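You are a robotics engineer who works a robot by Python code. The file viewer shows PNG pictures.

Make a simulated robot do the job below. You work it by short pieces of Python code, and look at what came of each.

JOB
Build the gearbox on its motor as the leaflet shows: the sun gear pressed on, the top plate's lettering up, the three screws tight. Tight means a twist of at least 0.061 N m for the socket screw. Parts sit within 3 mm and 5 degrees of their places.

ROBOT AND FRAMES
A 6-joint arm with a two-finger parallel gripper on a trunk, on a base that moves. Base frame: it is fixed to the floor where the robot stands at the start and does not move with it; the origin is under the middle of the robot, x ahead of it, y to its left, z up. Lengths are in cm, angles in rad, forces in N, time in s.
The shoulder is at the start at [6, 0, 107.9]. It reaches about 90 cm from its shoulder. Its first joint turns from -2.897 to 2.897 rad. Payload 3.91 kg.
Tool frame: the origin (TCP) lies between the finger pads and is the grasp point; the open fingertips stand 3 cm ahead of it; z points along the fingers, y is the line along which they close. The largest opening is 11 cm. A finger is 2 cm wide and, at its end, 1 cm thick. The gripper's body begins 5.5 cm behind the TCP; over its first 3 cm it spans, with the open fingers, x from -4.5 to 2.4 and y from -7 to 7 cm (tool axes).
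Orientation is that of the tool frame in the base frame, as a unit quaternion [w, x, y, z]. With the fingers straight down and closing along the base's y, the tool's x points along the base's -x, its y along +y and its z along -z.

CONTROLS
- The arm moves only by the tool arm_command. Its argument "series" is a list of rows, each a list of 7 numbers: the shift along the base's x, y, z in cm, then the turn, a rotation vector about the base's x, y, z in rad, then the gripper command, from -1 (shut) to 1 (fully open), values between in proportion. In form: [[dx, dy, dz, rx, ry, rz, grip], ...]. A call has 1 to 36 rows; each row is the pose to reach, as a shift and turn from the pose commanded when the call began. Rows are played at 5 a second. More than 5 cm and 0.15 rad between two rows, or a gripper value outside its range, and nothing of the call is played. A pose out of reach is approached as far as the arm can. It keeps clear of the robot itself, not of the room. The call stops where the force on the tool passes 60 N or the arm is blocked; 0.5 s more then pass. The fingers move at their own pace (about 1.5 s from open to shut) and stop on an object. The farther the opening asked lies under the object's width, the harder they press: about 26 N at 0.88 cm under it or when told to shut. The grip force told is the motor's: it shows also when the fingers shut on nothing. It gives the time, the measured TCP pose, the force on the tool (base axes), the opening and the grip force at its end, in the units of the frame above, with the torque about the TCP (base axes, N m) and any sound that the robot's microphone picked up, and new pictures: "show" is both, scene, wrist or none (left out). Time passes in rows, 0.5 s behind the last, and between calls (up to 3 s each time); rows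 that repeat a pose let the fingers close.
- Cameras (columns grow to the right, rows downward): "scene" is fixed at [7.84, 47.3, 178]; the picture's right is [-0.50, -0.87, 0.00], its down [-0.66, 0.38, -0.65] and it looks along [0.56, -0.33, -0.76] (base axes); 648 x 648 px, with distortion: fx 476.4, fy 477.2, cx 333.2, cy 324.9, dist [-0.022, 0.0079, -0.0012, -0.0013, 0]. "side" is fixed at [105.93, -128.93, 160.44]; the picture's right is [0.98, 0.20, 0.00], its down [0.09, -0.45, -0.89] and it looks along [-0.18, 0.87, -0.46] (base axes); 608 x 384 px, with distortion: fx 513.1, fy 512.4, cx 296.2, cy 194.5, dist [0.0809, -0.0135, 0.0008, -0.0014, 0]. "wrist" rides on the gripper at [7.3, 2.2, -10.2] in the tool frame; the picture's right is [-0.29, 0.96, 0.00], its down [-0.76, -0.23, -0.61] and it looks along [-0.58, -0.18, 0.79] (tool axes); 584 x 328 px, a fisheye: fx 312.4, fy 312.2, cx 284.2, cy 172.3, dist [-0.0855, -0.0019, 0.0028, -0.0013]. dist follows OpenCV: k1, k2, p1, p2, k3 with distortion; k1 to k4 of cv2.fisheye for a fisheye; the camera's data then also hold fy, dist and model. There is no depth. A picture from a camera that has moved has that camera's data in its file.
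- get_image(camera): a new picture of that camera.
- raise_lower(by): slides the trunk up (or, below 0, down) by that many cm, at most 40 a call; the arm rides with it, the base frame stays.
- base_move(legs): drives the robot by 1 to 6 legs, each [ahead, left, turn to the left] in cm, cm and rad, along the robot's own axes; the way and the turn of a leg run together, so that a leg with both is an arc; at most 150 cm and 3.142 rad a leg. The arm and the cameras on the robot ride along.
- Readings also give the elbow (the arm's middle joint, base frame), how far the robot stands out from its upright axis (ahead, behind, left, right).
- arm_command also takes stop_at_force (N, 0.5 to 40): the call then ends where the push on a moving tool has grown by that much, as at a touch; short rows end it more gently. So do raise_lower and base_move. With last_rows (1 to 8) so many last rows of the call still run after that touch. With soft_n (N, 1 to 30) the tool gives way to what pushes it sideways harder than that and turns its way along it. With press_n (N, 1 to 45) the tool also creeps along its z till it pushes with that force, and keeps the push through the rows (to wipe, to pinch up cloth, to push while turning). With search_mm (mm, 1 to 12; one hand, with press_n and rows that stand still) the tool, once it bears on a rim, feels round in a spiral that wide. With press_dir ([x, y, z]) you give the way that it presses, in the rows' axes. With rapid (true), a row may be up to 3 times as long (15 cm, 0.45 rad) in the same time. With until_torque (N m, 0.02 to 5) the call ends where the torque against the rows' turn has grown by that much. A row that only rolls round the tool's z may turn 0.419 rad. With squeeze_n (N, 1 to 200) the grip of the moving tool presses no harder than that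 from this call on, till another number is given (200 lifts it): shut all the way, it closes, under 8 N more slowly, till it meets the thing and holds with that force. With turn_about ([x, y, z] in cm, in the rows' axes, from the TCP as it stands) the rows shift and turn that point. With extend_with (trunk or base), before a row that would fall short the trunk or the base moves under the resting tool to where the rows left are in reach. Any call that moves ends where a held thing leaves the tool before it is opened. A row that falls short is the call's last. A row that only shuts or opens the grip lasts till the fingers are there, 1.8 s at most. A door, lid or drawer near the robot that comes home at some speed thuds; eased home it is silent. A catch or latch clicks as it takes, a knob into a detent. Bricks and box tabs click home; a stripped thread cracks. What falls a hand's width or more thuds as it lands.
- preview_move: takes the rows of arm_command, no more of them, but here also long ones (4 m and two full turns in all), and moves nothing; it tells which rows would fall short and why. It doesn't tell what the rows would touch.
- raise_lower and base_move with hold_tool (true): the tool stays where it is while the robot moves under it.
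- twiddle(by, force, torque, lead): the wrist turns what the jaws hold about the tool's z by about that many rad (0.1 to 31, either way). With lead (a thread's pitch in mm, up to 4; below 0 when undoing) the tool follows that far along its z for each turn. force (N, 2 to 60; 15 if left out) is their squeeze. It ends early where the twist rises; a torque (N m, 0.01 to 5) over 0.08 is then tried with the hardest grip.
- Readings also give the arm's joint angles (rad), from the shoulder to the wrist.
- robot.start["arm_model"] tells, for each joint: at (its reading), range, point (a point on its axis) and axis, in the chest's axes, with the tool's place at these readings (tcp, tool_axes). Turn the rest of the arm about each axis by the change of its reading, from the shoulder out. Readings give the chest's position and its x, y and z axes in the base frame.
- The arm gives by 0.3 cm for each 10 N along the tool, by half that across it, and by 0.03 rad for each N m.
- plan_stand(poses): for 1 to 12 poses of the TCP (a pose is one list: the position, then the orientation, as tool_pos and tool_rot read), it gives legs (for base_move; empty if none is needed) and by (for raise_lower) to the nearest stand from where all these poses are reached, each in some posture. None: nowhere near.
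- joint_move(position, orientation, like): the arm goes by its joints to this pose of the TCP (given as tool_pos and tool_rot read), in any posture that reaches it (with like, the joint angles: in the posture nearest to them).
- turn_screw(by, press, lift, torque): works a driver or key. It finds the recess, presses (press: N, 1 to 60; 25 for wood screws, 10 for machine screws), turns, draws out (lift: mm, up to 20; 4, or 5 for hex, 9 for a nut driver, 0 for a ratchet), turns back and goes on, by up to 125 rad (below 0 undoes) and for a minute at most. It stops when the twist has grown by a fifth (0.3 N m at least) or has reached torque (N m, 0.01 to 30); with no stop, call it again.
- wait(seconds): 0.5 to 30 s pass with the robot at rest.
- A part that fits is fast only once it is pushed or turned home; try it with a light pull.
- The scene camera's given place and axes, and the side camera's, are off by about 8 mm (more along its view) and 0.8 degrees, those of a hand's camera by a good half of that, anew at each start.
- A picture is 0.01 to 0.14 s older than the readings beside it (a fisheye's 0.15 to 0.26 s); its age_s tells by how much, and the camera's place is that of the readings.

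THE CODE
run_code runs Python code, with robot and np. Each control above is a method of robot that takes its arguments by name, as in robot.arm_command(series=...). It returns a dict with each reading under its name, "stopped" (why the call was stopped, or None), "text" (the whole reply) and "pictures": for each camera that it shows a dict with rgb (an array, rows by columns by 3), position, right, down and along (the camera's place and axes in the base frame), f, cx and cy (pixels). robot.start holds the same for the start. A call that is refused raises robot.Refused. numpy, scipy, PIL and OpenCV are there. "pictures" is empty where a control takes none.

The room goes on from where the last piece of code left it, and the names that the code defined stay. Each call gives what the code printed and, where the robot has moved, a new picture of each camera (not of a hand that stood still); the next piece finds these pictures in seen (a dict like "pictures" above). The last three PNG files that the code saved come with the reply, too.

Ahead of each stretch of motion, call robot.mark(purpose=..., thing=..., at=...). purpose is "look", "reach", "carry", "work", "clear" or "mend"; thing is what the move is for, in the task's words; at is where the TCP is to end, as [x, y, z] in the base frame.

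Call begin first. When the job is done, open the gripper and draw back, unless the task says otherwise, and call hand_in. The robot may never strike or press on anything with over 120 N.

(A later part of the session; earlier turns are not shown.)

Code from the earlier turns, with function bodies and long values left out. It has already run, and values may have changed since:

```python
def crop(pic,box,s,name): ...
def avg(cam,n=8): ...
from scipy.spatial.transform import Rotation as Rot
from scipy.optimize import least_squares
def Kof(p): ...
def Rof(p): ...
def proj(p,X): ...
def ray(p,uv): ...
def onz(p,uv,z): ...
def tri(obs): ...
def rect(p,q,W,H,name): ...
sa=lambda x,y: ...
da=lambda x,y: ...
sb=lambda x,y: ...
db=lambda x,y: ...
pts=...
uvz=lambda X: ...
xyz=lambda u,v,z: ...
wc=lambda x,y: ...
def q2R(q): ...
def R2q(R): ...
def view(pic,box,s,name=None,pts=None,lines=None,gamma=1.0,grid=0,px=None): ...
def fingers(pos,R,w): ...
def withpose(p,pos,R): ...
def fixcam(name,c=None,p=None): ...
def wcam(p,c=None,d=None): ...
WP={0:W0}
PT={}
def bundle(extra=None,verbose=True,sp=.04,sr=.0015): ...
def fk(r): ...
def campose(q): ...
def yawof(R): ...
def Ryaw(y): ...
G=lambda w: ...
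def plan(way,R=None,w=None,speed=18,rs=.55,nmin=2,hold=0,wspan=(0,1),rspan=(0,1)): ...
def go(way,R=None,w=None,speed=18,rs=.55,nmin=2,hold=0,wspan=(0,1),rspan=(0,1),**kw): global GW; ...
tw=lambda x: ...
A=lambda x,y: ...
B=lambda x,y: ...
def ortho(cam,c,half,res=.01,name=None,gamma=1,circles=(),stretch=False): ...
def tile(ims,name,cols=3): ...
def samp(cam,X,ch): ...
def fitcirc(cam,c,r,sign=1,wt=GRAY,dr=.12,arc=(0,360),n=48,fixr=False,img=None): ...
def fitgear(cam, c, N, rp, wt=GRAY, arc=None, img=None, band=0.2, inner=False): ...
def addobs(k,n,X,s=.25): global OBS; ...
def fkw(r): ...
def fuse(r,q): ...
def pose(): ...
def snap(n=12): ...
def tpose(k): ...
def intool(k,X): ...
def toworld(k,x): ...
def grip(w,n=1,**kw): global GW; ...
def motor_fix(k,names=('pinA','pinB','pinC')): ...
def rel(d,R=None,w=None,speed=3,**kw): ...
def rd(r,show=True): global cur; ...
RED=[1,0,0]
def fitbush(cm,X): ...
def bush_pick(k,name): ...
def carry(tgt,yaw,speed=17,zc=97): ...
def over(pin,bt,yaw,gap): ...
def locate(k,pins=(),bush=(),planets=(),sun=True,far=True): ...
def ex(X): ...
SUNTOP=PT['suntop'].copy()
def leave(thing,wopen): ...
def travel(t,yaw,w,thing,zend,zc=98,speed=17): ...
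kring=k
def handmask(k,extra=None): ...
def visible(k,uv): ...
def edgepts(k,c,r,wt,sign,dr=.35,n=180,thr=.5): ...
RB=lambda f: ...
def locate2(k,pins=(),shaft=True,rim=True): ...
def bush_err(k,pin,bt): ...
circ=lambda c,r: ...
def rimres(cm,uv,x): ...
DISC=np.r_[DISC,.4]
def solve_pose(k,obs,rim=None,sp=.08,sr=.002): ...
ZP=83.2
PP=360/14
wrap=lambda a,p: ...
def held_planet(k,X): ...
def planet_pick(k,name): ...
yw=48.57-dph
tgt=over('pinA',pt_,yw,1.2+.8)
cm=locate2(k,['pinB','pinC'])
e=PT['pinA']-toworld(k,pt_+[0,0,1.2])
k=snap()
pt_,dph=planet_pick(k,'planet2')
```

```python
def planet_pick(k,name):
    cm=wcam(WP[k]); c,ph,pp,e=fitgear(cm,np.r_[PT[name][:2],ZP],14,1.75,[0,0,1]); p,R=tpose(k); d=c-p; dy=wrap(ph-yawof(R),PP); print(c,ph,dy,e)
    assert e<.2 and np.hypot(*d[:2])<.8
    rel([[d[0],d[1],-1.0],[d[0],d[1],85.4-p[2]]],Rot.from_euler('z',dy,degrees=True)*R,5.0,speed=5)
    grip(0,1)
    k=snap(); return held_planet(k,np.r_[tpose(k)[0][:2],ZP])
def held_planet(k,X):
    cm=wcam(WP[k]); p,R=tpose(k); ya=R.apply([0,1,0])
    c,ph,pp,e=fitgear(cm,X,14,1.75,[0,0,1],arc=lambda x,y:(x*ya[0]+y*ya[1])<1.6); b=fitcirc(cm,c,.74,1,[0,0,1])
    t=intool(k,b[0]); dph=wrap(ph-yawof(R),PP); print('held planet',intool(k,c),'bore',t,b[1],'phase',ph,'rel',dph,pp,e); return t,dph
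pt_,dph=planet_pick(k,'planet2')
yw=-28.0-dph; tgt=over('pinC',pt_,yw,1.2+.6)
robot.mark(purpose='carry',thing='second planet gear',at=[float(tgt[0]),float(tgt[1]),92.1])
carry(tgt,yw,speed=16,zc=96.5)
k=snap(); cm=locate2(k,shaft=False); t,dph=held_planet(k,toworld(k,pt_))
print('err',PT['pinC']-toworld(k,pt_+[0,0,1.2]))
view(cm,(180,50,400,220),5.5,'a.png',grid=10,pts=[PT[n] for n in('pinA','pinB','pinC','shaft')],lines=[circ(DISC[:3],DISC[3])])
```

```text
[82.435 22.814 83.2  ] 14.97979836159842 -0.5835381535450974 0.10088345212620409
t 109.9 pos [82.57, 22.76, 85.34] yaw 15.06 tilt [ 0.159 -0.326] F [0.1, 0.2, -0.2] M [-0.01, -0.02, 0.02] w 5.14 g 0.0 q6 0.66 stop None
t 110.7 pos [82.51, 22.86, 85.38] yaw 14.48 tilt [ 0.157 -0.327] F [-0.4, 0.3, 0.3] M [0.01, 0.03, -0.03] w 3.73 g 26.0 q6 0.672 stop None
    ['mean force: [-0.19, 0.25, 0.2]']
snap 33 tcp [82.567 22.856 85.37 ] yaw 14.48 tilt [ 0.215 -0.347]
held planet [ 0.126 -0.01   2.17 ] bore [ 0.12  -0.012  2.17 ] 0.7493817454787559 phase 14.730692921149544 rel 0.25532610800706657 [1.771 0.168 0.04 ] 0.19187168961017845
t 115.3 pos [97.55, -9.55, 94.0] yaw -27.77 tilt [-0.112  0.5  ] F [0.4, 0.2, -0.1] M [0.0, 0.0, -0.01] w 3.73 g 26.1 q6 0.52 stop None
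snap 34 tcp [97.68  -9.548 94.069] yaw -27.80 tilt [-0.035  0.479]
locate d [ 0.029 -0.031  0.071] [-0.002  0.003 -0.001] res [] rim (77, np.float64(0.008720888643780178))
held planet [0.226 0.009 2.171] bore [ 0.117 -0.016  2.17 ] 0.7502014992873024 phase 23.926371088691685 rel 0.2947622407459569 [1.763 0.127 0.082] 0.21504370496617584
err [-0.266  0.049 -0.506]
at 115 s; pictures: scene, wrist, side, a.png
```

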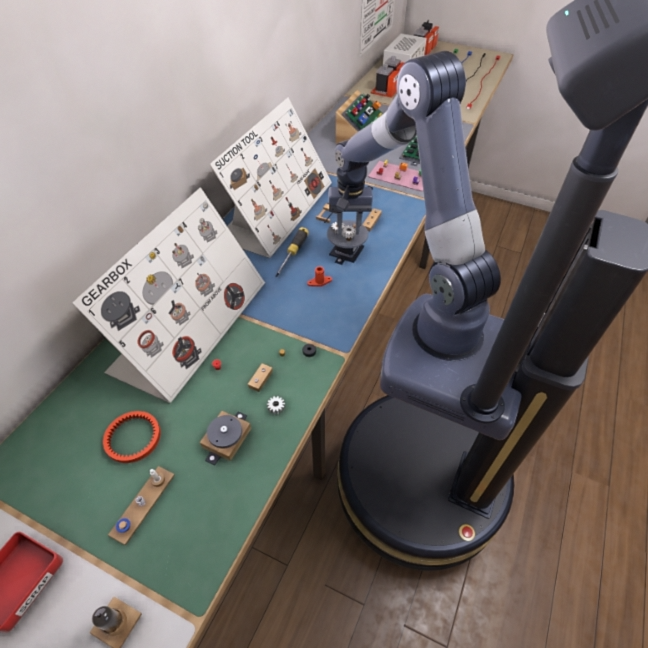

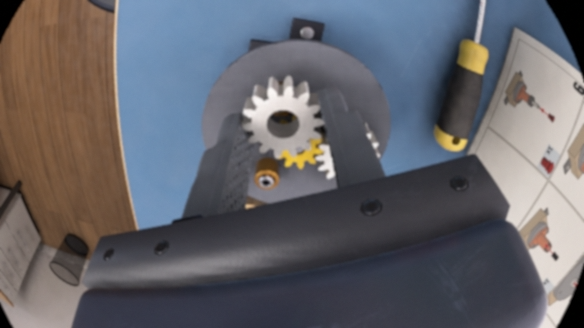

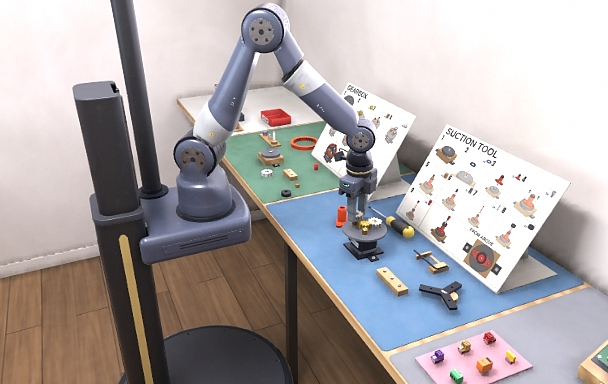

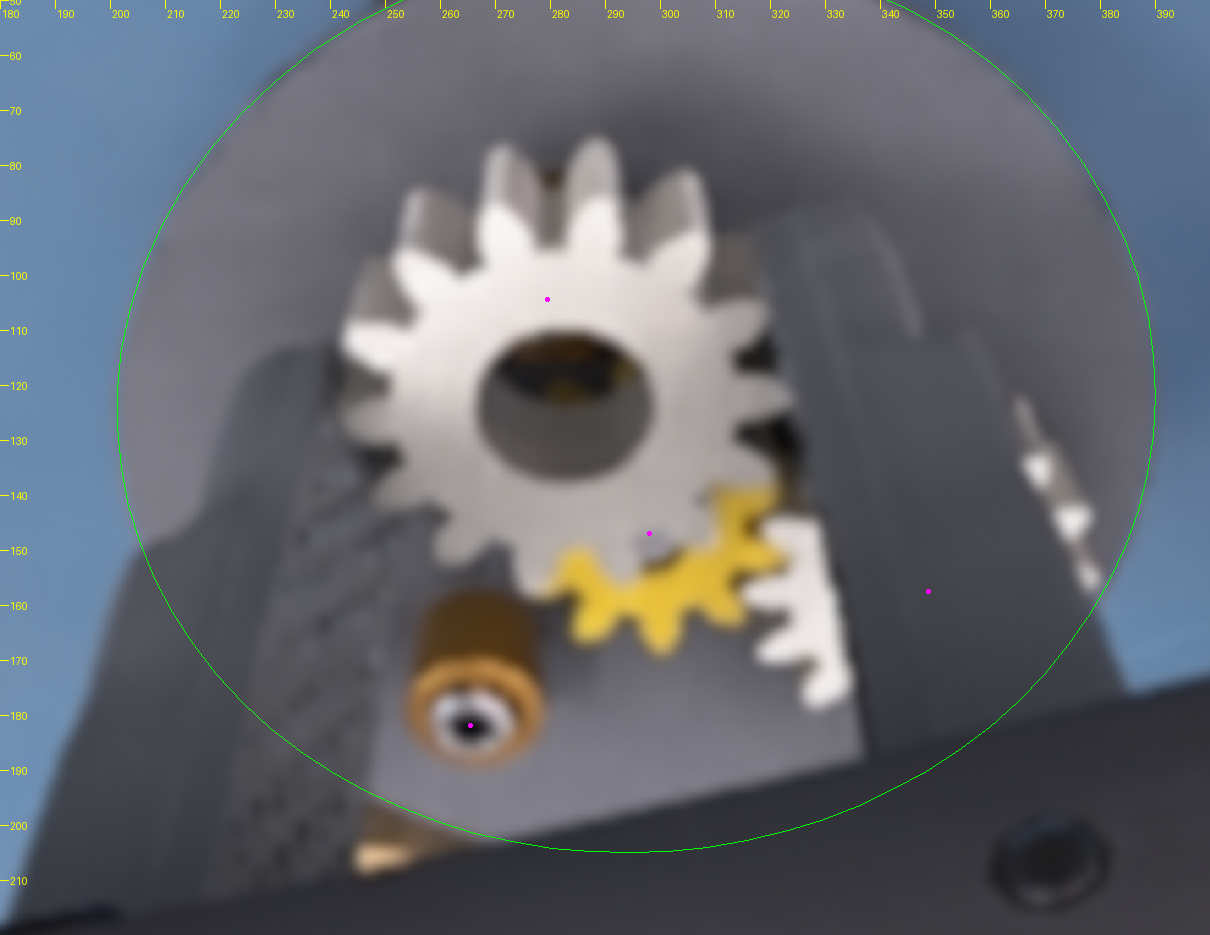

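```python
cm=locate2(k,['pinB'],shaft=False)
for uv in[(300.3,168.5),(286.5,166.5),(314.5,163.5)]:
    d=onz(cm,uv,SUNTOP[2])-SUNTOP; print(np.degrees(np.arctan2(d[1],d[0]))%36,np.hypot(*d[:2]))
e=PT['pinC']-toworld(k,pt_+[0,0,1.2])
rel([[e[0],e[1],-.25],[e[0],e[1],e[2]]],speed=2)
k=snap(); cm=locate2(k,['pinB'],shaft=False); e=PT['pinC']-toworld(k,pt_+[0,0,1.2]); print(e)
```

```text
locate d [ 0.029 -0.031  0.071] [-0.002  0.003 -0.001] res [] rim (77, np.float64(0.008720888643780178))
locate d [ 0.028 -0.032  0.073] [-0.003  0.003 -0.002] res [-0.  0.] rim (77, np.float64(0.00902526702383799))
33.746240446451885 1.6236615361886642
3.3208194172645165 1.5975530964381817
30.64307492714975 1.6094503270731004
t 116.2 pos [97.24, -9.43, 93.58] yaw -27.77 tilt [-0.112  0.5  ] F [0.1, 1.0, -0.4] M [-0.01, 0.01, -0.01] w 3.73 g 25.8 q6 0.522 stop None
snap 35 tcp [97.226 -9.485 93.633] yaw -27.78 tilt [-0.095  0.483]
locate d [0.058 0.06  0.141] [ 0.013 -0.001  0.007] res [] rim (70, np.float64(0.00831497443466045))
locate d [0.063 0.061 0.123] [0.012 0.004 0.016] res [ 0.3 -0.1] rim (70, np.float64(0.008970534679467512))
[ 0.158 -0.108 -0.123]
at 116 s; pictures: scene, wrist, side
```

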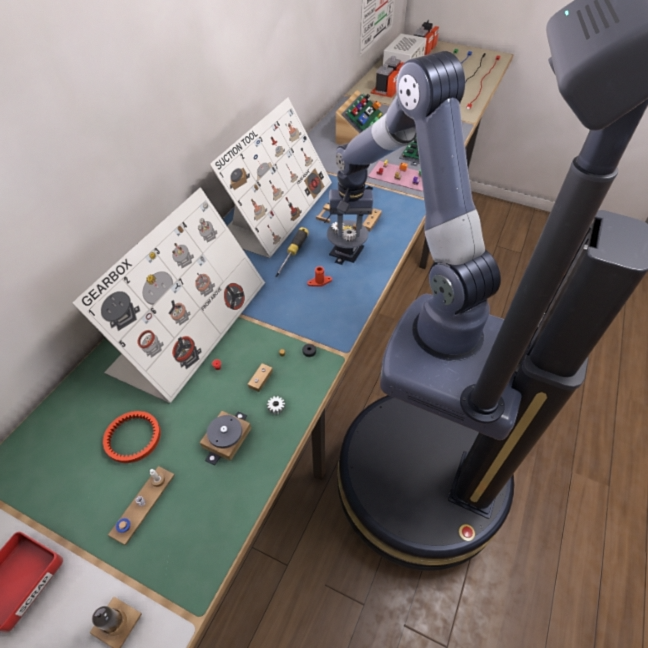

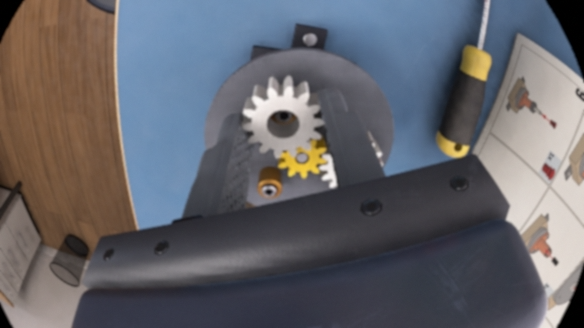

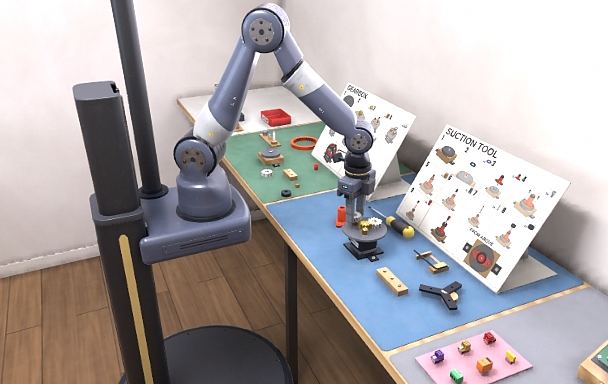

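```python
r=rd(robot.arm_command(series=[[float(e[0]*.75),float(e[1]*.75),-.12,0,0,0,-1],[float(e[0]*.75),float(e[1]*.75),-.3,0,0,0,-1]]))
k=snap(); cm=locate2(k,['pinB'],shaft=False); e=PT['pinC']-toworld(k,pt_+[0,0,1.2]); print(e)
r=rd(robot.arm_command(series=[[float(e[0]*.7),float(e[1]*.7),0,0,0,0,-1]]*9,press_n=6))
k=snap(); cm=locate2(k,shaft=True); e=PT['pinC']-toworld(k,pt_+[0,0,1.2]); print(e)
view(cm,(180,50,400,220),5.5,'a.png',grid=10,pts=[PT[n] for n in('pinA','pinB','pinC','shaft')],lines=[circ(DISC[:3],DISC[3])])
```

```text
t 116.8 pos [97.25, -9.51, 93.53] yaw -27.77 tilt [-0.085  0.611] F [-0.4, 2.1, 9.0] M [-0.03, -0.01, -0.01] w 3.73 g 26.4 q6 0.518 stop None
snap 36 tcp [97.288 -9.553 93.547] yaw -27.79 tilt [-0.034  0.547]
locate d [-0.034  0.06   0.075] [0.01  0.021 0.004] res [] rim (71, np.float64(0.009795507889809763))
locate d [-0.036  0.06   0.065] [ 0.024  0.011 -0.011] res [-0.3 -0.2] rim (71, np.float64(0.009287299461293586))
[ 0.191 -0.042  0.022]
t 118.8 pos [97.25, -9.59, 93.64] yaw -27.77 tilt [-0.112  0.5  ] F [-0.8, -0.3, 7.2] M [-0.03, -0.04, 0.0] w 3.73 g 25.6 q6 0.52 stop None
    ['mean force: [-0.94, 1.31, 5.94]']
snap 37 tcp [97.363 -9.582 93.629] yaw -27.83 tilt [-0.014  0.46 ]
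locate d [-0.028  0.025 -0.002] [0.001 0.029 0.001] res [] rim (73, np.float64(0.011621501883811725))
locate d [-0.027  0.026 -0.037] [0.014 0.016 0.001] res [-0.5 -2.2] rim (73, np.float64(0.009864542788375452))
[0.107 0.025 0.043]
at 119 s; pictures: scene, wrist, side, a.png
```

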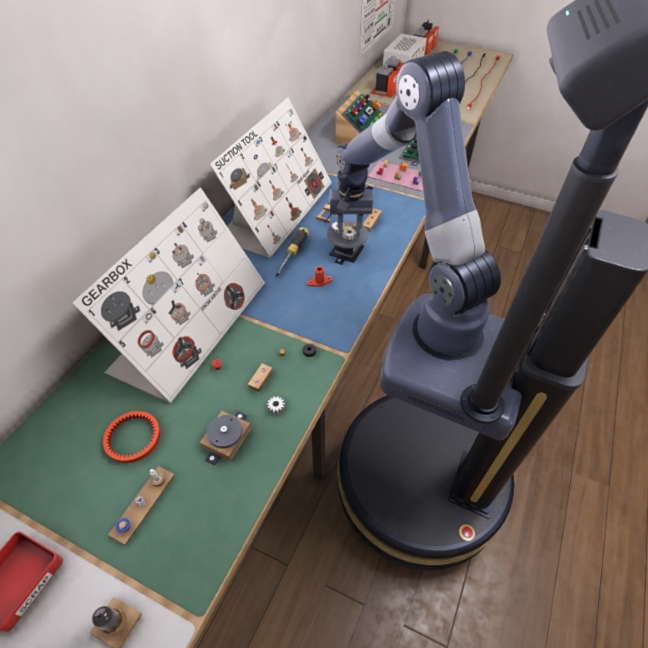

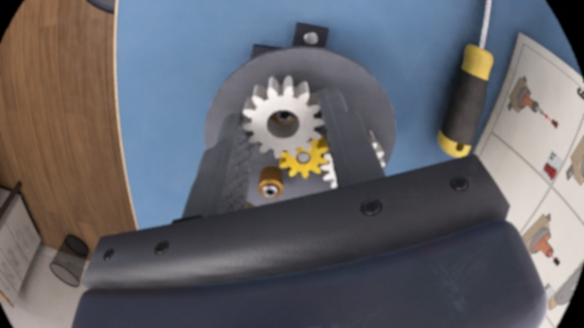

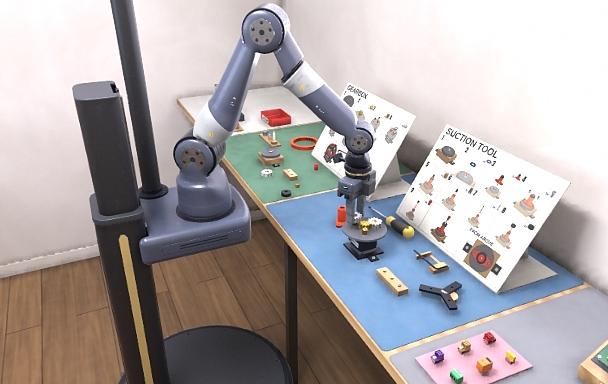

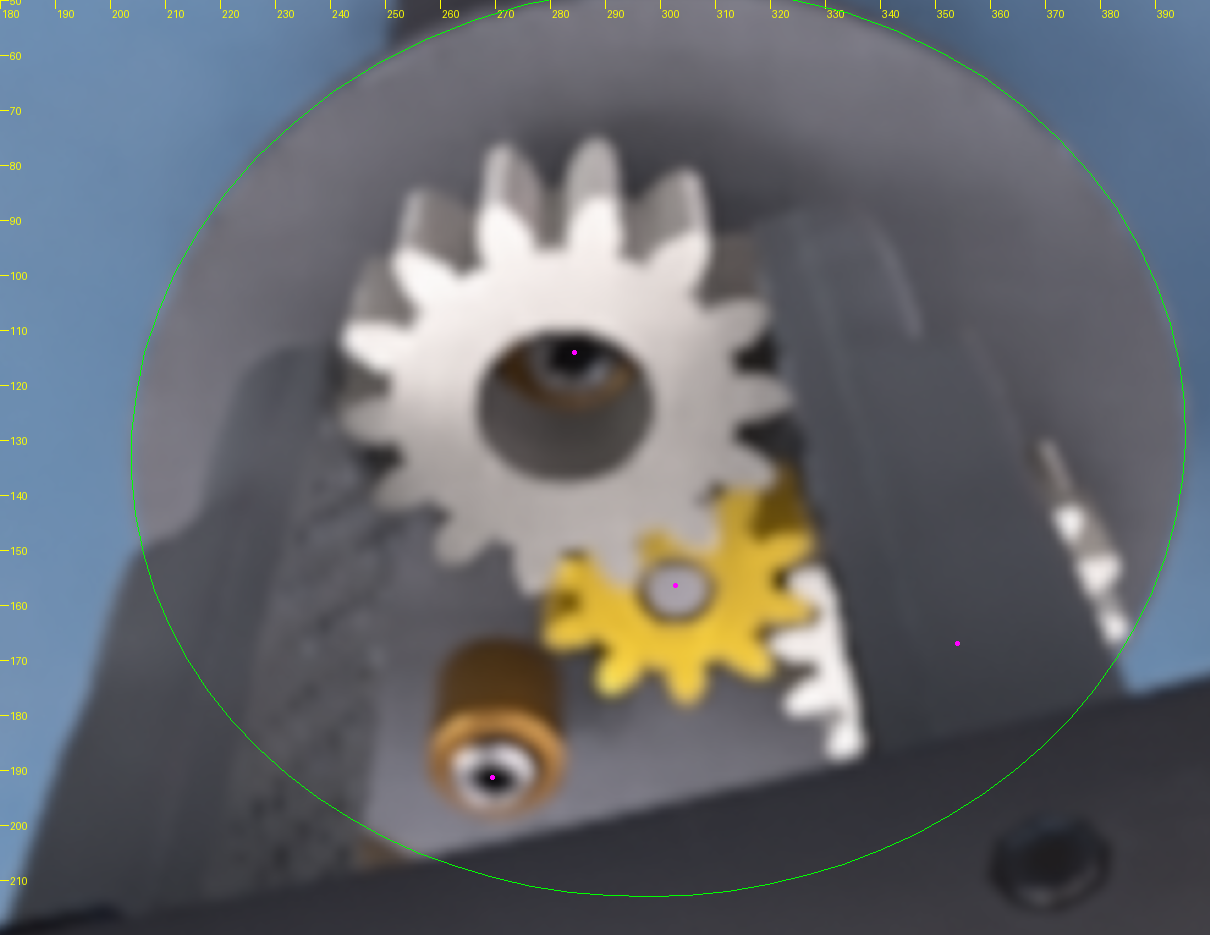

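```python
r=rd(robot.arm_command(series=[[0,0,0,0,0,0,-1]]*2,press_n=9,search_mm=2.5))
k=snap(); cm=locate2(k,shaft=True); e=PT['pinC']-toworld(k,pt_+[0,0,1.2]); print(e)
view(cm,(180,50,400,220),5.5,'a.png',grid=10,pts=[PT[n] for n in('pinA','pinB','pinC','shaft')],lines=[circ(DISC[:3],DISC[3])])
```

```text
t 121.6 pos [97.46, -9.5, 92.11] yaw -28.24 tilt [-0.334 -0.389] F [-0.7, -0.2, 1.0] M [-0.04, -0.01, -0.04] w 3.73 g 25.8 q6 0.546 stop stopped in row 2: it sank and bears again, or is held from two sides; the commanded pose is now the measured one
    ['mean force: [0.16, -0.42, 3.45]', 'the tool went since the first touch: [0.08, 0.06, -1.49]']
snap 38 tcp [97.451 -9.559 92.113] yaw -28.23 tilt [-0.348 -0.313]
locate d [-0.028  0.067  0.026] [0.006 0.032 0.004] res [] rim (70, np.float64(0.017129340614211674))
locate d [-0.025  0.07  -0.015] [0.02  0.018 0.004] res [-0.2 -2.3] rim (70, np.float64(0.011985240469421399))
[0.036 0.003 1.537]
at 122 s; pictures: scene, wrist, side, a.png
```

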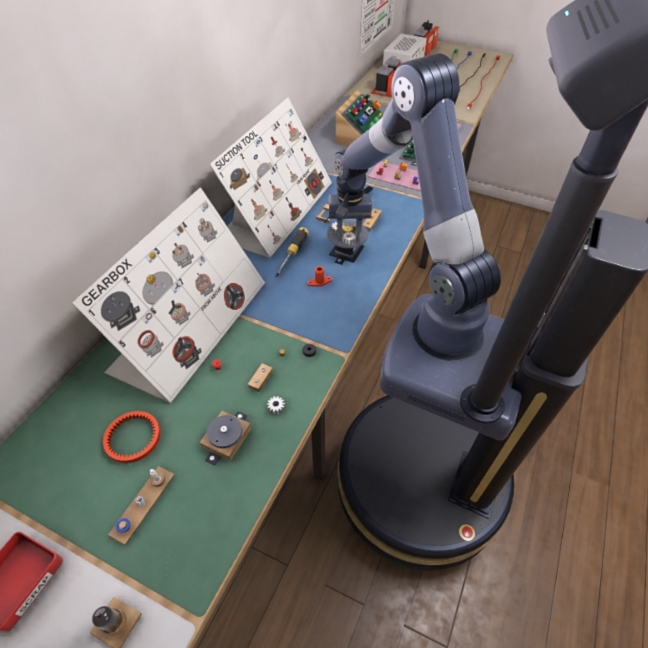

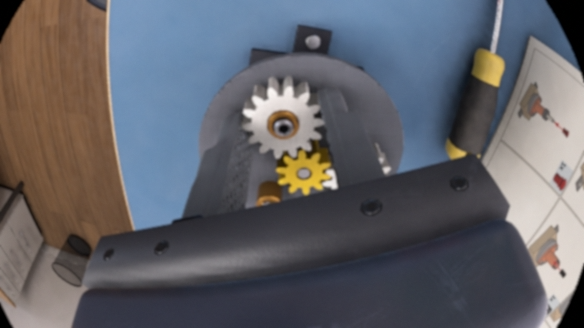

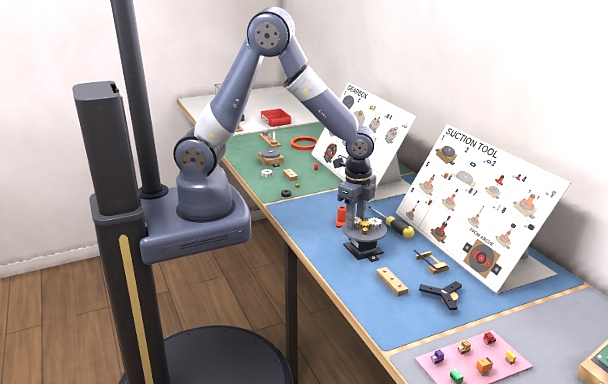

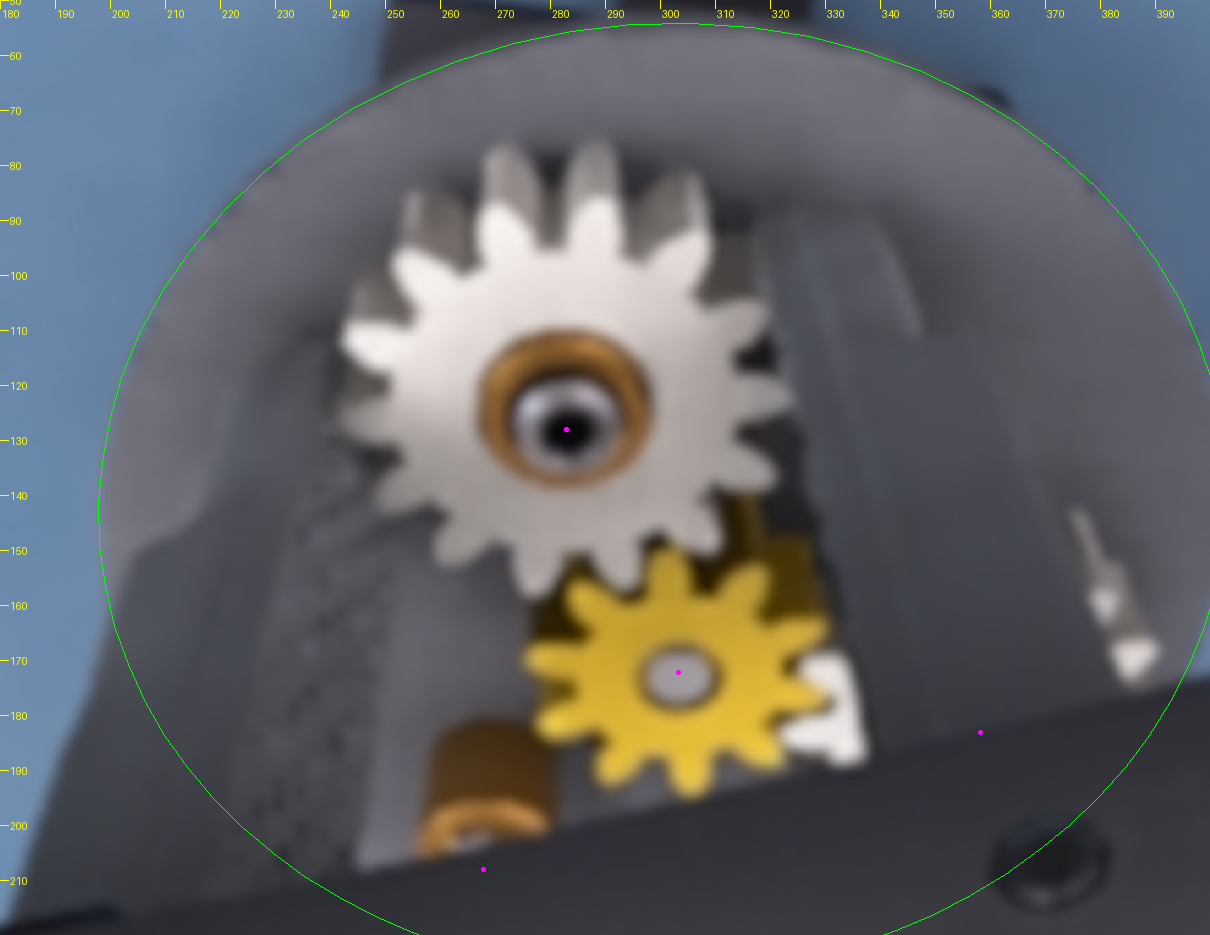

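```python
sg=fitgear(cm,SUNTOP,10,1.25,[1,0,-1]); print('sun',sg); php=22.85-wrap(sg[1]-35.25,36)*10/14; print(php)
leave('second planet gear',4.8)
travel(np.r_[PT['planet1'][:2],87.8],63.9,5.4,'third planet gear',85.4,zc=97.5,speed=17)
k=snap(); addobs(k,'planet1',fitgear(wcam(WP[k]),PT['planet1'],14,1.75,[0,0,1])[0])
pt_,dph=planet_pick(k,'planet1')
yw=php+3*PP-dph; tgt=over('pinB',pt_,yw,1.2+.7)
robot.mark(purpose='carry',thing='third planet gear',at=[float(tgt[0]),float(tgt[1]),92.1])
carry(tgt,yw,speed=17,zc=96.5)
k=snap(); cm=locate2(k,shaft=False); t,dph=held_planet(k,toworld(k,pt_))
print('err',PT['pinB']-toworld(k,pt_+[0,0,1.2]))
view(cm,(180,50,400,220),5.5,'a.png',grid=10,pts=[PT[n] for n in('pinA','pinB','pinC','shaft')],lines=[circ(DISC[:3],DISC[3])])
```

```text
sun (array([100.176, -10.802,  89.847]), np.float64(34.600094146939846), array([1.188, 0.223, 0.054]), np.float64(0.11017598998219559))
23.31421846647154
t 122.2 pos [97.5, -9.46, 92.06] yaw -28.13 tilt [-0.334 -0.389] F [-0.7, 0.3, -0.3] M [0.0, 0.02, -0.01] w 4.84 g 0.1 q6 0.546 stop None
    ['mean force: [-0.54, -0.17, 0.57]']
t 128.7 pos [62.43, 29.78, 87.84] yaw 64.17 tilt [ 0.061 -0.097] F [0.1, -1.0, 0.3] M [-0.01, 0.01, -0.02] w 5.44 g 0.1 q6 0.297 stop None
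snap 39 tcp [62.551 29.767 87.817] yaw 64.14 tilt [ 0.102 -0.031]
[62.639 29.705 83.2  ] 12.401437370158268 -0.31054934111302757 0.08873528214344552
t 129.9 pos [62.55, 29.77, 85.36] yaw 63.60 tilt [-0.218  0.134] F [-0.7, -0.2, 0.4] M [-0.03, -0.04, -0.01] w 5.13 g 0.1 q6 0.29 stop None
t 130.7 pos [62.51, 29.75, 85.42] yaw 63.60 tilt [-0.316  0.074] F [-0.5, -0.8, -0.9] M [0.0, 0.0, 0.02] w 3.73 g 25.7 q6 0.291 stop None
    ['mean force: [0.03, -0.06, -0.12]']
snap 40 tcp [62.615 29.708 85.403] yaw 63.61 tilt [-0.261  0.019]
held planet [-0.08   0.013  2.203] bore [-0.079  0.005  2.203] 0.7432956464464815 phase 12.189244453084145 rel 0.008954684026097226 [1.765 0.168 0.039] 0.1467015368590406
t 136.7 pos [100.33, -13.81, 94.42] yaw 100.30 tilt [-0.015  0.161] F [0.3, -0.7, -0.2] M [0.01, 0.04, 0.01] w 3.73 g 25.6 q6 -1.803 stop None
snap 41 tcp [100.35  -13.8    94.395] yaw 100.27 tilt [-0.077  0.13 ]
locate d [ 0.101 -0.054  0.103] [-0.018 -0.016 -0.006] res [] rim (66, np.float64(0.009048099781721497))
held planet [-0.045  0.022  2.203] bore [-0.09   0.001  2.203] 0.7474084368600176 phase 23.215312579173933 rel 0.09944200478222953 [1.772 0.159 0.056] 0.24300355913115182
err [-0.078  0.088 -0.83 ]
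at 137 s; pictures: scene, wrist, side, a.png
```

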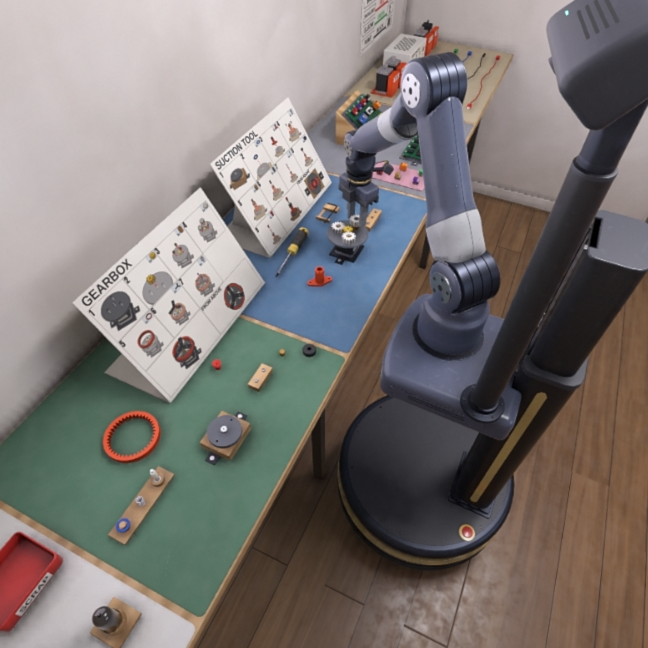

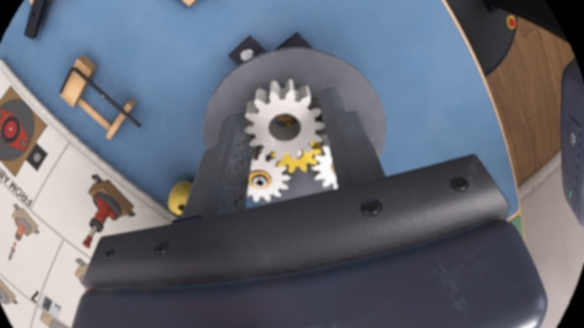

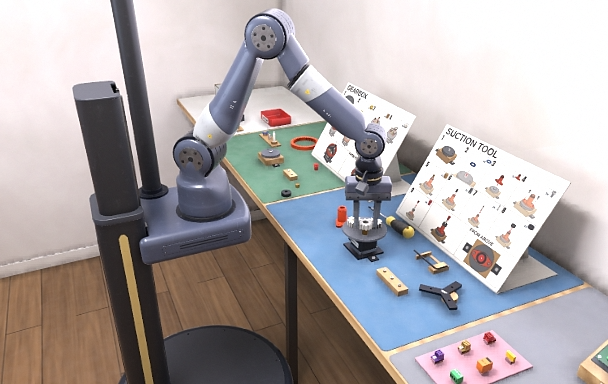

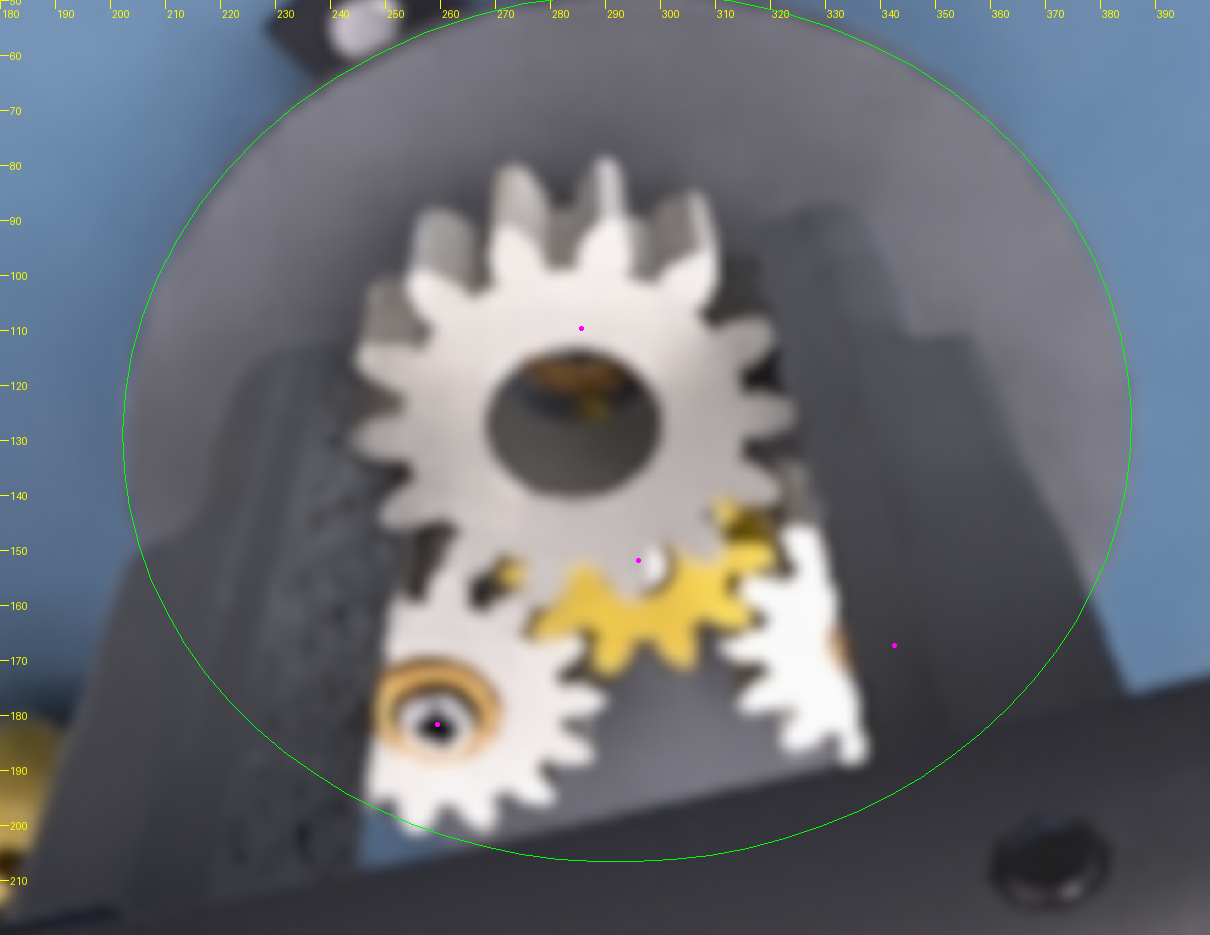

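```python
cm=locate2(k,['pinA'],shaft=False)
for uv in[(290.5,172.5),(305.3,171.3),(316.5,163.5)]:
    d=onz(cm,uv,SUNTOP[2])-SUNTOP; print(np.degrees(np.arctan2(d[1],d[0]))%36,np.hypot(*d[:2]))
e=PT['pinB']-toworld(k,pt_+[0,0,1.2]); print(e)
rel([[e[0]*.8,e[1]*.8,-.3],[e[0]*.8,e[1]*.8,e[2]-1.8]],speed=2,stop_at_force=4)
k=snap(); cm=locate2(k,shaft=False); e=PT['pinB']-toworld(k,pt_+[0,0,1.2]); print(e)
if e[2]<1.2:
    r=rd(robot.arm_command(series=[[0,0,0,0,0,0,-1]]*2,press_n=9,search_mm=2))
    k=snap(); cm=locate2(k,shaft=False); e=PT['pinB']-toworld(k,pt_+[0,0,1.2]); print(e)
view(cm,(180,50,400,220),5.5,'a.png',grid=10,pts=[PT[n] for n in('pinA','pinB','pinC','shaft')],lines=[circ(DISC[:3],DISC[3])])
```

```text
locate d [ 0.101 -0.054  0.103] [-0.018 -0.016 -0.006] res [] rim (66, np.float64(0.009048099781721497))
locate d [ 0.098 -0.048  0.029] [-0.034  0.    -0.016] res [ 0.3 -0.9] rim (66, np.float64(0.012591243583544909))
0.5670281031115536 1.6011733267649608
33.92516376109835 1.6042755818538332
30.687023820945313 1.5507999471038634
[-0.074  0.082 -0.756]
t 138.3 pos [100.12, -13.64, 93.62] yaw 100.30 tilt [-0.015  0.161] F [0.9, 0.1, 0.7] M [0.03, -0.03, 0.02] w 3.73 g 26.2 q6 -1.799 stop stopped in row 5: the force on the tool changed by as much as was asked; the commanded pose now lies on the row's line, as far along as the tool got
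snap 42 tcp [100.25  -13.636  93.614] yaw 100.23 tilt [-0.017  0.135]
locate d [ 0.065 -0.003  0.026] [-0.009 -0.015 -0.005] res [] rim (65, np.float64(0.008409361300825147))
[ 0.054 -0.129  0.029]
t 146.0 pos [100.39, -13.95, 92.2] yaw 100.14 tilt [-0.145  0.719] F [0.1, 3.2, 0.9] M [0.09, 0.05, 0.0] w 3.73 g 26.2 q6 -1.82 stop stopped in row 2: it sank and bears again, or is held from two sides; the commanded pose is now the measured one
    ['mean force: [0.62, -1.46, 5.77]', 'the tool went since the first touch: [0.07, -0.24, -0.02]']
snap 43 tcp [100.374 -13.953  92.179] yaw 100.07 tilt [-0.118  0.755]
locate d [0.027 0.046 0.06 ] [-0.004 -0.007 -0.003] res [] rim (53, np.float64(0.008639693471387488))
[-0.026  0.102  1.428]
at 146 s; pictures: scene, wrist, side, a.png
```

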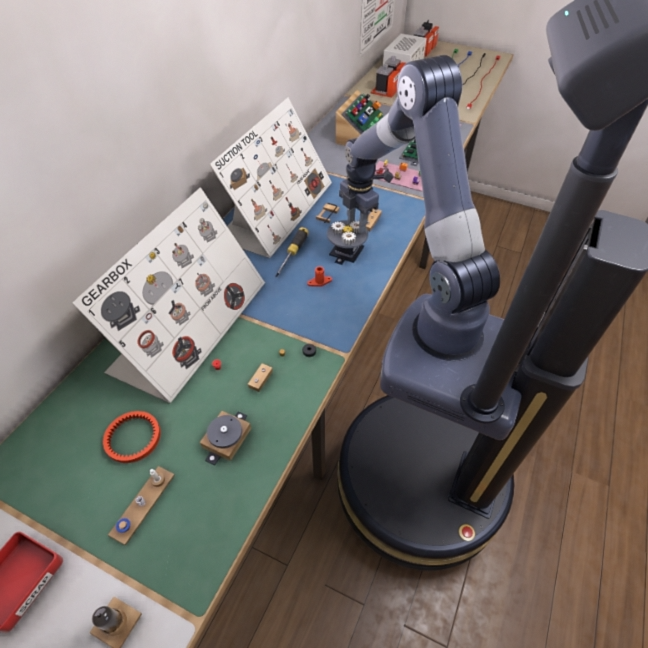

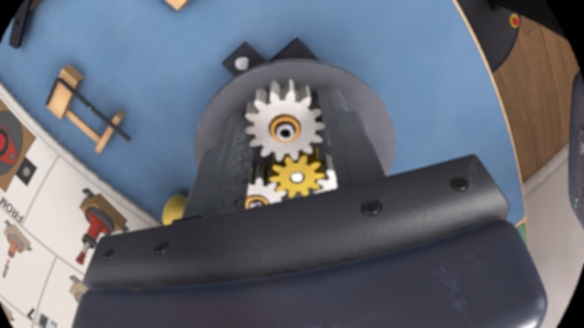

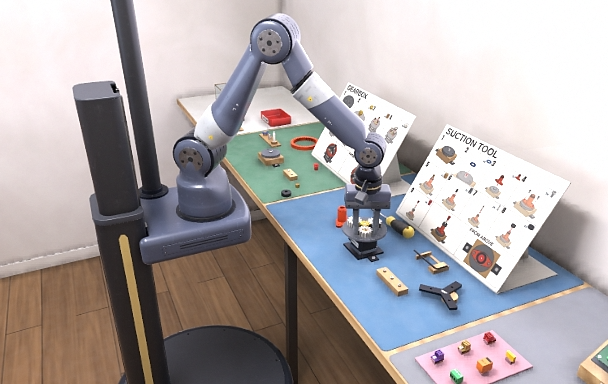

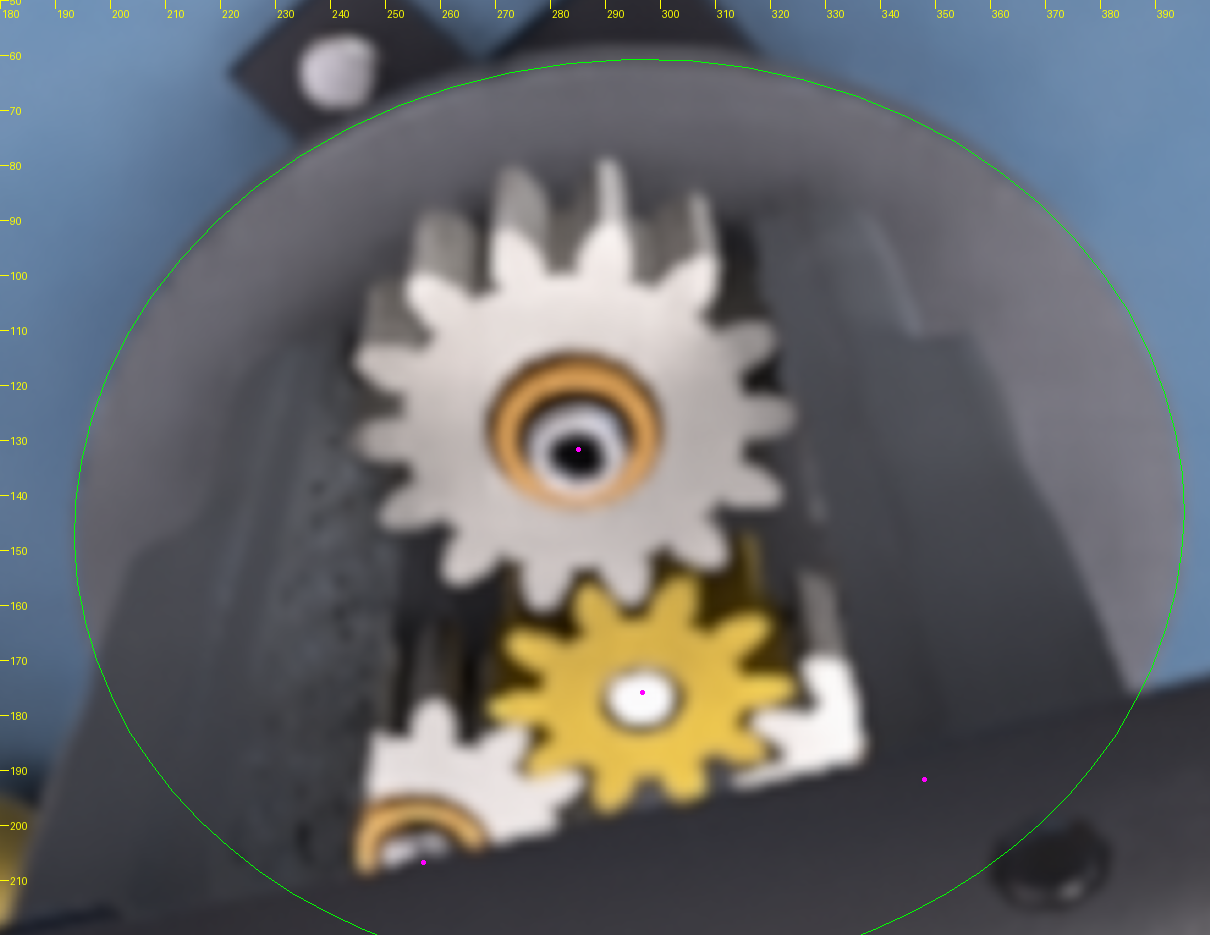

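```python
sg=fitgear(cm,SUNTOP,10,1.25,[1,0,-1]); print('sun',sg)
RG=lambda f:f[...,0]-f[...,1]
cs=fixcam('scene'); rc=onz(cs,pts['ring'][0],83.2); print(rc,uvz(rc))
cr=wcam(WP[kring])
tile([ortho(cs,rc,7,.025,circles=[(rc[0],rc[1],5.8),(rc[0],rc[1],4.5)]),ortho(cr,rc,7,.025,circles=[(rc[0],rc[1],5.8),(rc[0],rc[1],4.5)])],'a.png')
view(cr,(420,40,584,210),6.5,'b.png',lines=[circ(rc,5.8),circ(rc-[0,0,1.2],5.8)])
print('leaflet corner',uvz(onz(cr,(391,132.5),82)),uvz(onz(cs,(169.5,402),82)))
print('leaflet top',uvz(tri([(cs,(72.5,302)),(fixcam('side'),(348,82))])[0]))
print('rod top',uvz(tri([(cs,sb(281,726)),(fixcam('side'),db(420,308))])[0]),'rack corners',[uvz(onz(cs,sb(*p),82.3)) for p in[(310,705),(378,738),(83,1015)]])
```

```text
sun (array([100.081, -10.538,  89.847]), np.float64(34.016031170898536), array([1.197, 0.226, 0.055]), np.float64(0.10542326778279477))
[70.351 59.839 83.2  ] [ 8.193 91.994 83.2  ]
leaflet corner [-2.349 90.281 82.   ] [-2.251 90.284 82.   ]
leaflet top [ -2.244 105.179 108.09 ]
rod top [13.471 80.968 87.196] rack corners [array([11.083, 82.783, 82.3  ]), array([11.008, 79.048, 82.3  ]), array([26.038, 82.698, 82.3  ])]
at 146 s; pictures: a.png, b.png
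```

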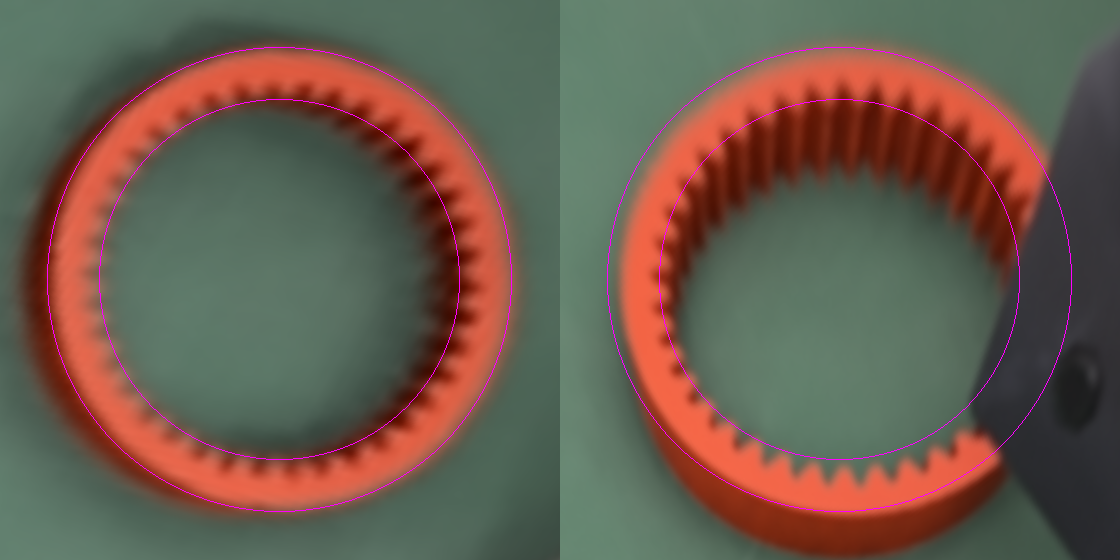

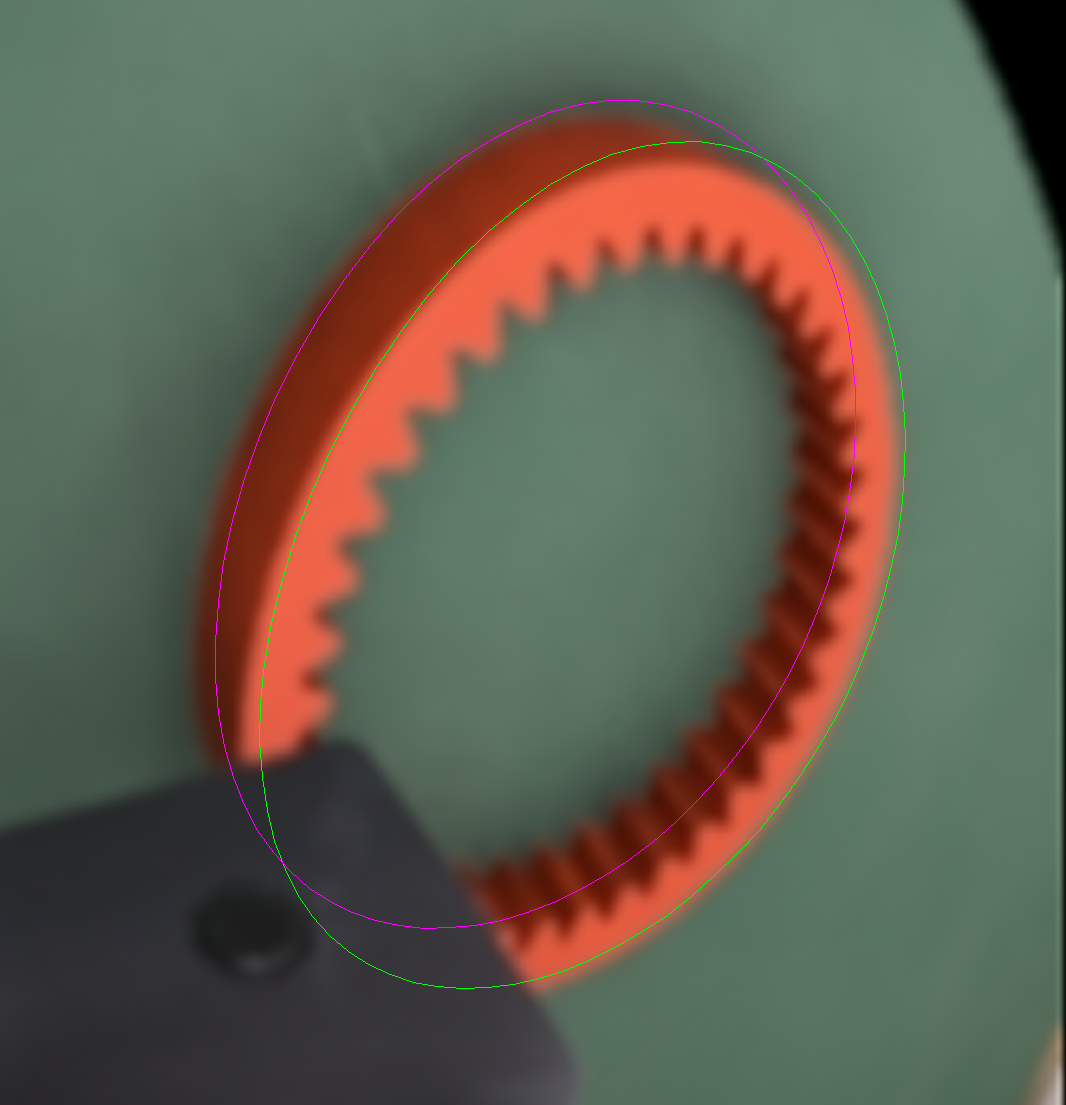

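```python
PR=360/38
def fitring(cam,c,mask=None,R=None,free=False,ph0=None,ro=5.8):
    # top face template fit in image space; c = centre of top face, R = plane orientation
    f=cam['f32']; R=Rot.identity() if R is None else R
    Y,X=np.mgrid[:f.shape[0],:f.shape[1]]; uv=np.c_[X.ravel(),Y.ravel()]
    o=cam['position']; bb=proj(cam,np.array(c)+R.apply(circ([0,0,0],6.4))); m=(uv>=bb.min(0)).all(1)&(uv<=bb.max(0)).all(1)
    if mask is not None: m&=mask.ravel()==0
    uv=uv[m]; d=ray(cam,uv)
    def loc(x):
        Rr=Rot.from_rotvec([x[4],x[5],0])*R; n=Rr.apply([0,0,1]); cc=np.array(c)+[x[0],x[1],x[3]]
        return Rr.inv().apply(o+d*(((cc-o)@n)/(d@n))[:,None]-cc)
    L=loc(np.zeros(6)); r=np.hypot(L[:,0],L[:,1]); m=(r>4.2)&(r<6.15); uv=uv[m]; d=d[m]; L=L[m]; r=r[m]
    I=(f[uv[:,1],uv[:,0],0]-f[uv[:,1],uv[:,0],1]*.8); a=np.arctan2(L[:,1],L[:,0])
    bins=((a+np.pi)/2/np.pi*24).astype(int)%24; hi=np.array([np.percentile(I[bins==b],85) if (bins==b).sum()>15 else np.percentile(I,85) for b in range(24)]); hi=np.maximum(hi,.6*np.percentile(I,85))
    I=np.clip((I/hi[bins]-.62)/.33,0,1)
    def mod(x):
        L=loc(x); r=np.hypot(L[:,0],L[:,1]); t=wrap(np.arctan2(L[:,1],L[:,0])-x[2],2*np.pi/38)
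        dd=np.minimum(np.maximum(np.minimum(x[7]+.4*(r-4.75)-abs(t)*r,r-4.52),r-5.05),x[6]-r)
        return 1/(1+np.exp(-np.clip(dd/.045,-30,30)))
    def res(x): return np.r_[mod(x)-I,x[3]*(3 if free else 300),x[4:6]*(10 if free else 3000),(x[6]-ro)*(300 if free else 1)]
    best=None
    for p in ([np.radians(ph0)] if ph0 is not None else np.arange(4)*2*np.pi/38/4):
        s=least_squares(res,[0,0,p,0,0,0,ro,.18],x_scale=[.1,.1,.02,.1,.02,.02,.1,.1],loss='soft_l1',f_scale=.3)
        if best is None or s.cost<best.cost: best=s
    x=best.x; return np.array(c)+[x[0],x[1],x[3]],np.degrees(x[2])%PR,Rot.from_rotvec([x[4],x[5],0])*R,x[6:],np.std(best.fun)
a=fitring(cs,rc); print(a[:2],a[3:]); b=fitring(cr,rc+[.25,-.1,0],handmask(kring)); print(b[:2],b[3:])
RC=(a[0]+b[0])/2; RPH=b[1]
gd=258.6+wrap(RPH-258.6,PR); gy=gd-270; GP=RC+5.12*np.array([np.cos(np.radians(gd)),np.sin(np.radians(gd)),0]); print(gd,gy,GP,uvz(GP))
t=np.r_[GP[:2],88.0]; tu=uvz(t)
p0,_=pose()
way=[p0+[0,0,2.2],p0+xyz(3.5,0,4.8),xyz(-30,76,99),xyz(-3,81.5,97),xyz(tu[0]-.7,tu[1]-1.5,92.5),t+[0,0,1.5],t]
rows,w=plan(way,gy,3.0,speed=19.5,hold=1,wspan=(.3,.8),rspan=(.15,.85)); print(len(rows),robot.preview_move(series=rows)['text'])
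```

```text
(array([70.298, 59.821, 83.2  ]), np.float64(2.2979522756381265)) (array([5.635, 0.169]), np.float64(0.19931395265115384))
(array([70.657, 59.642, 83.2  ]), np.float64(2.2534778809793696)) (array([5.699, 0.151]), np.float64(0.15039386264299523))
258.04295156518987 -11.957048434810133 [69.417 54.723 83.2  ] [ 4.557 88.275 83.2  ]
35 every row is in reach
at 146 s; pictures: scene, wrist, side
```

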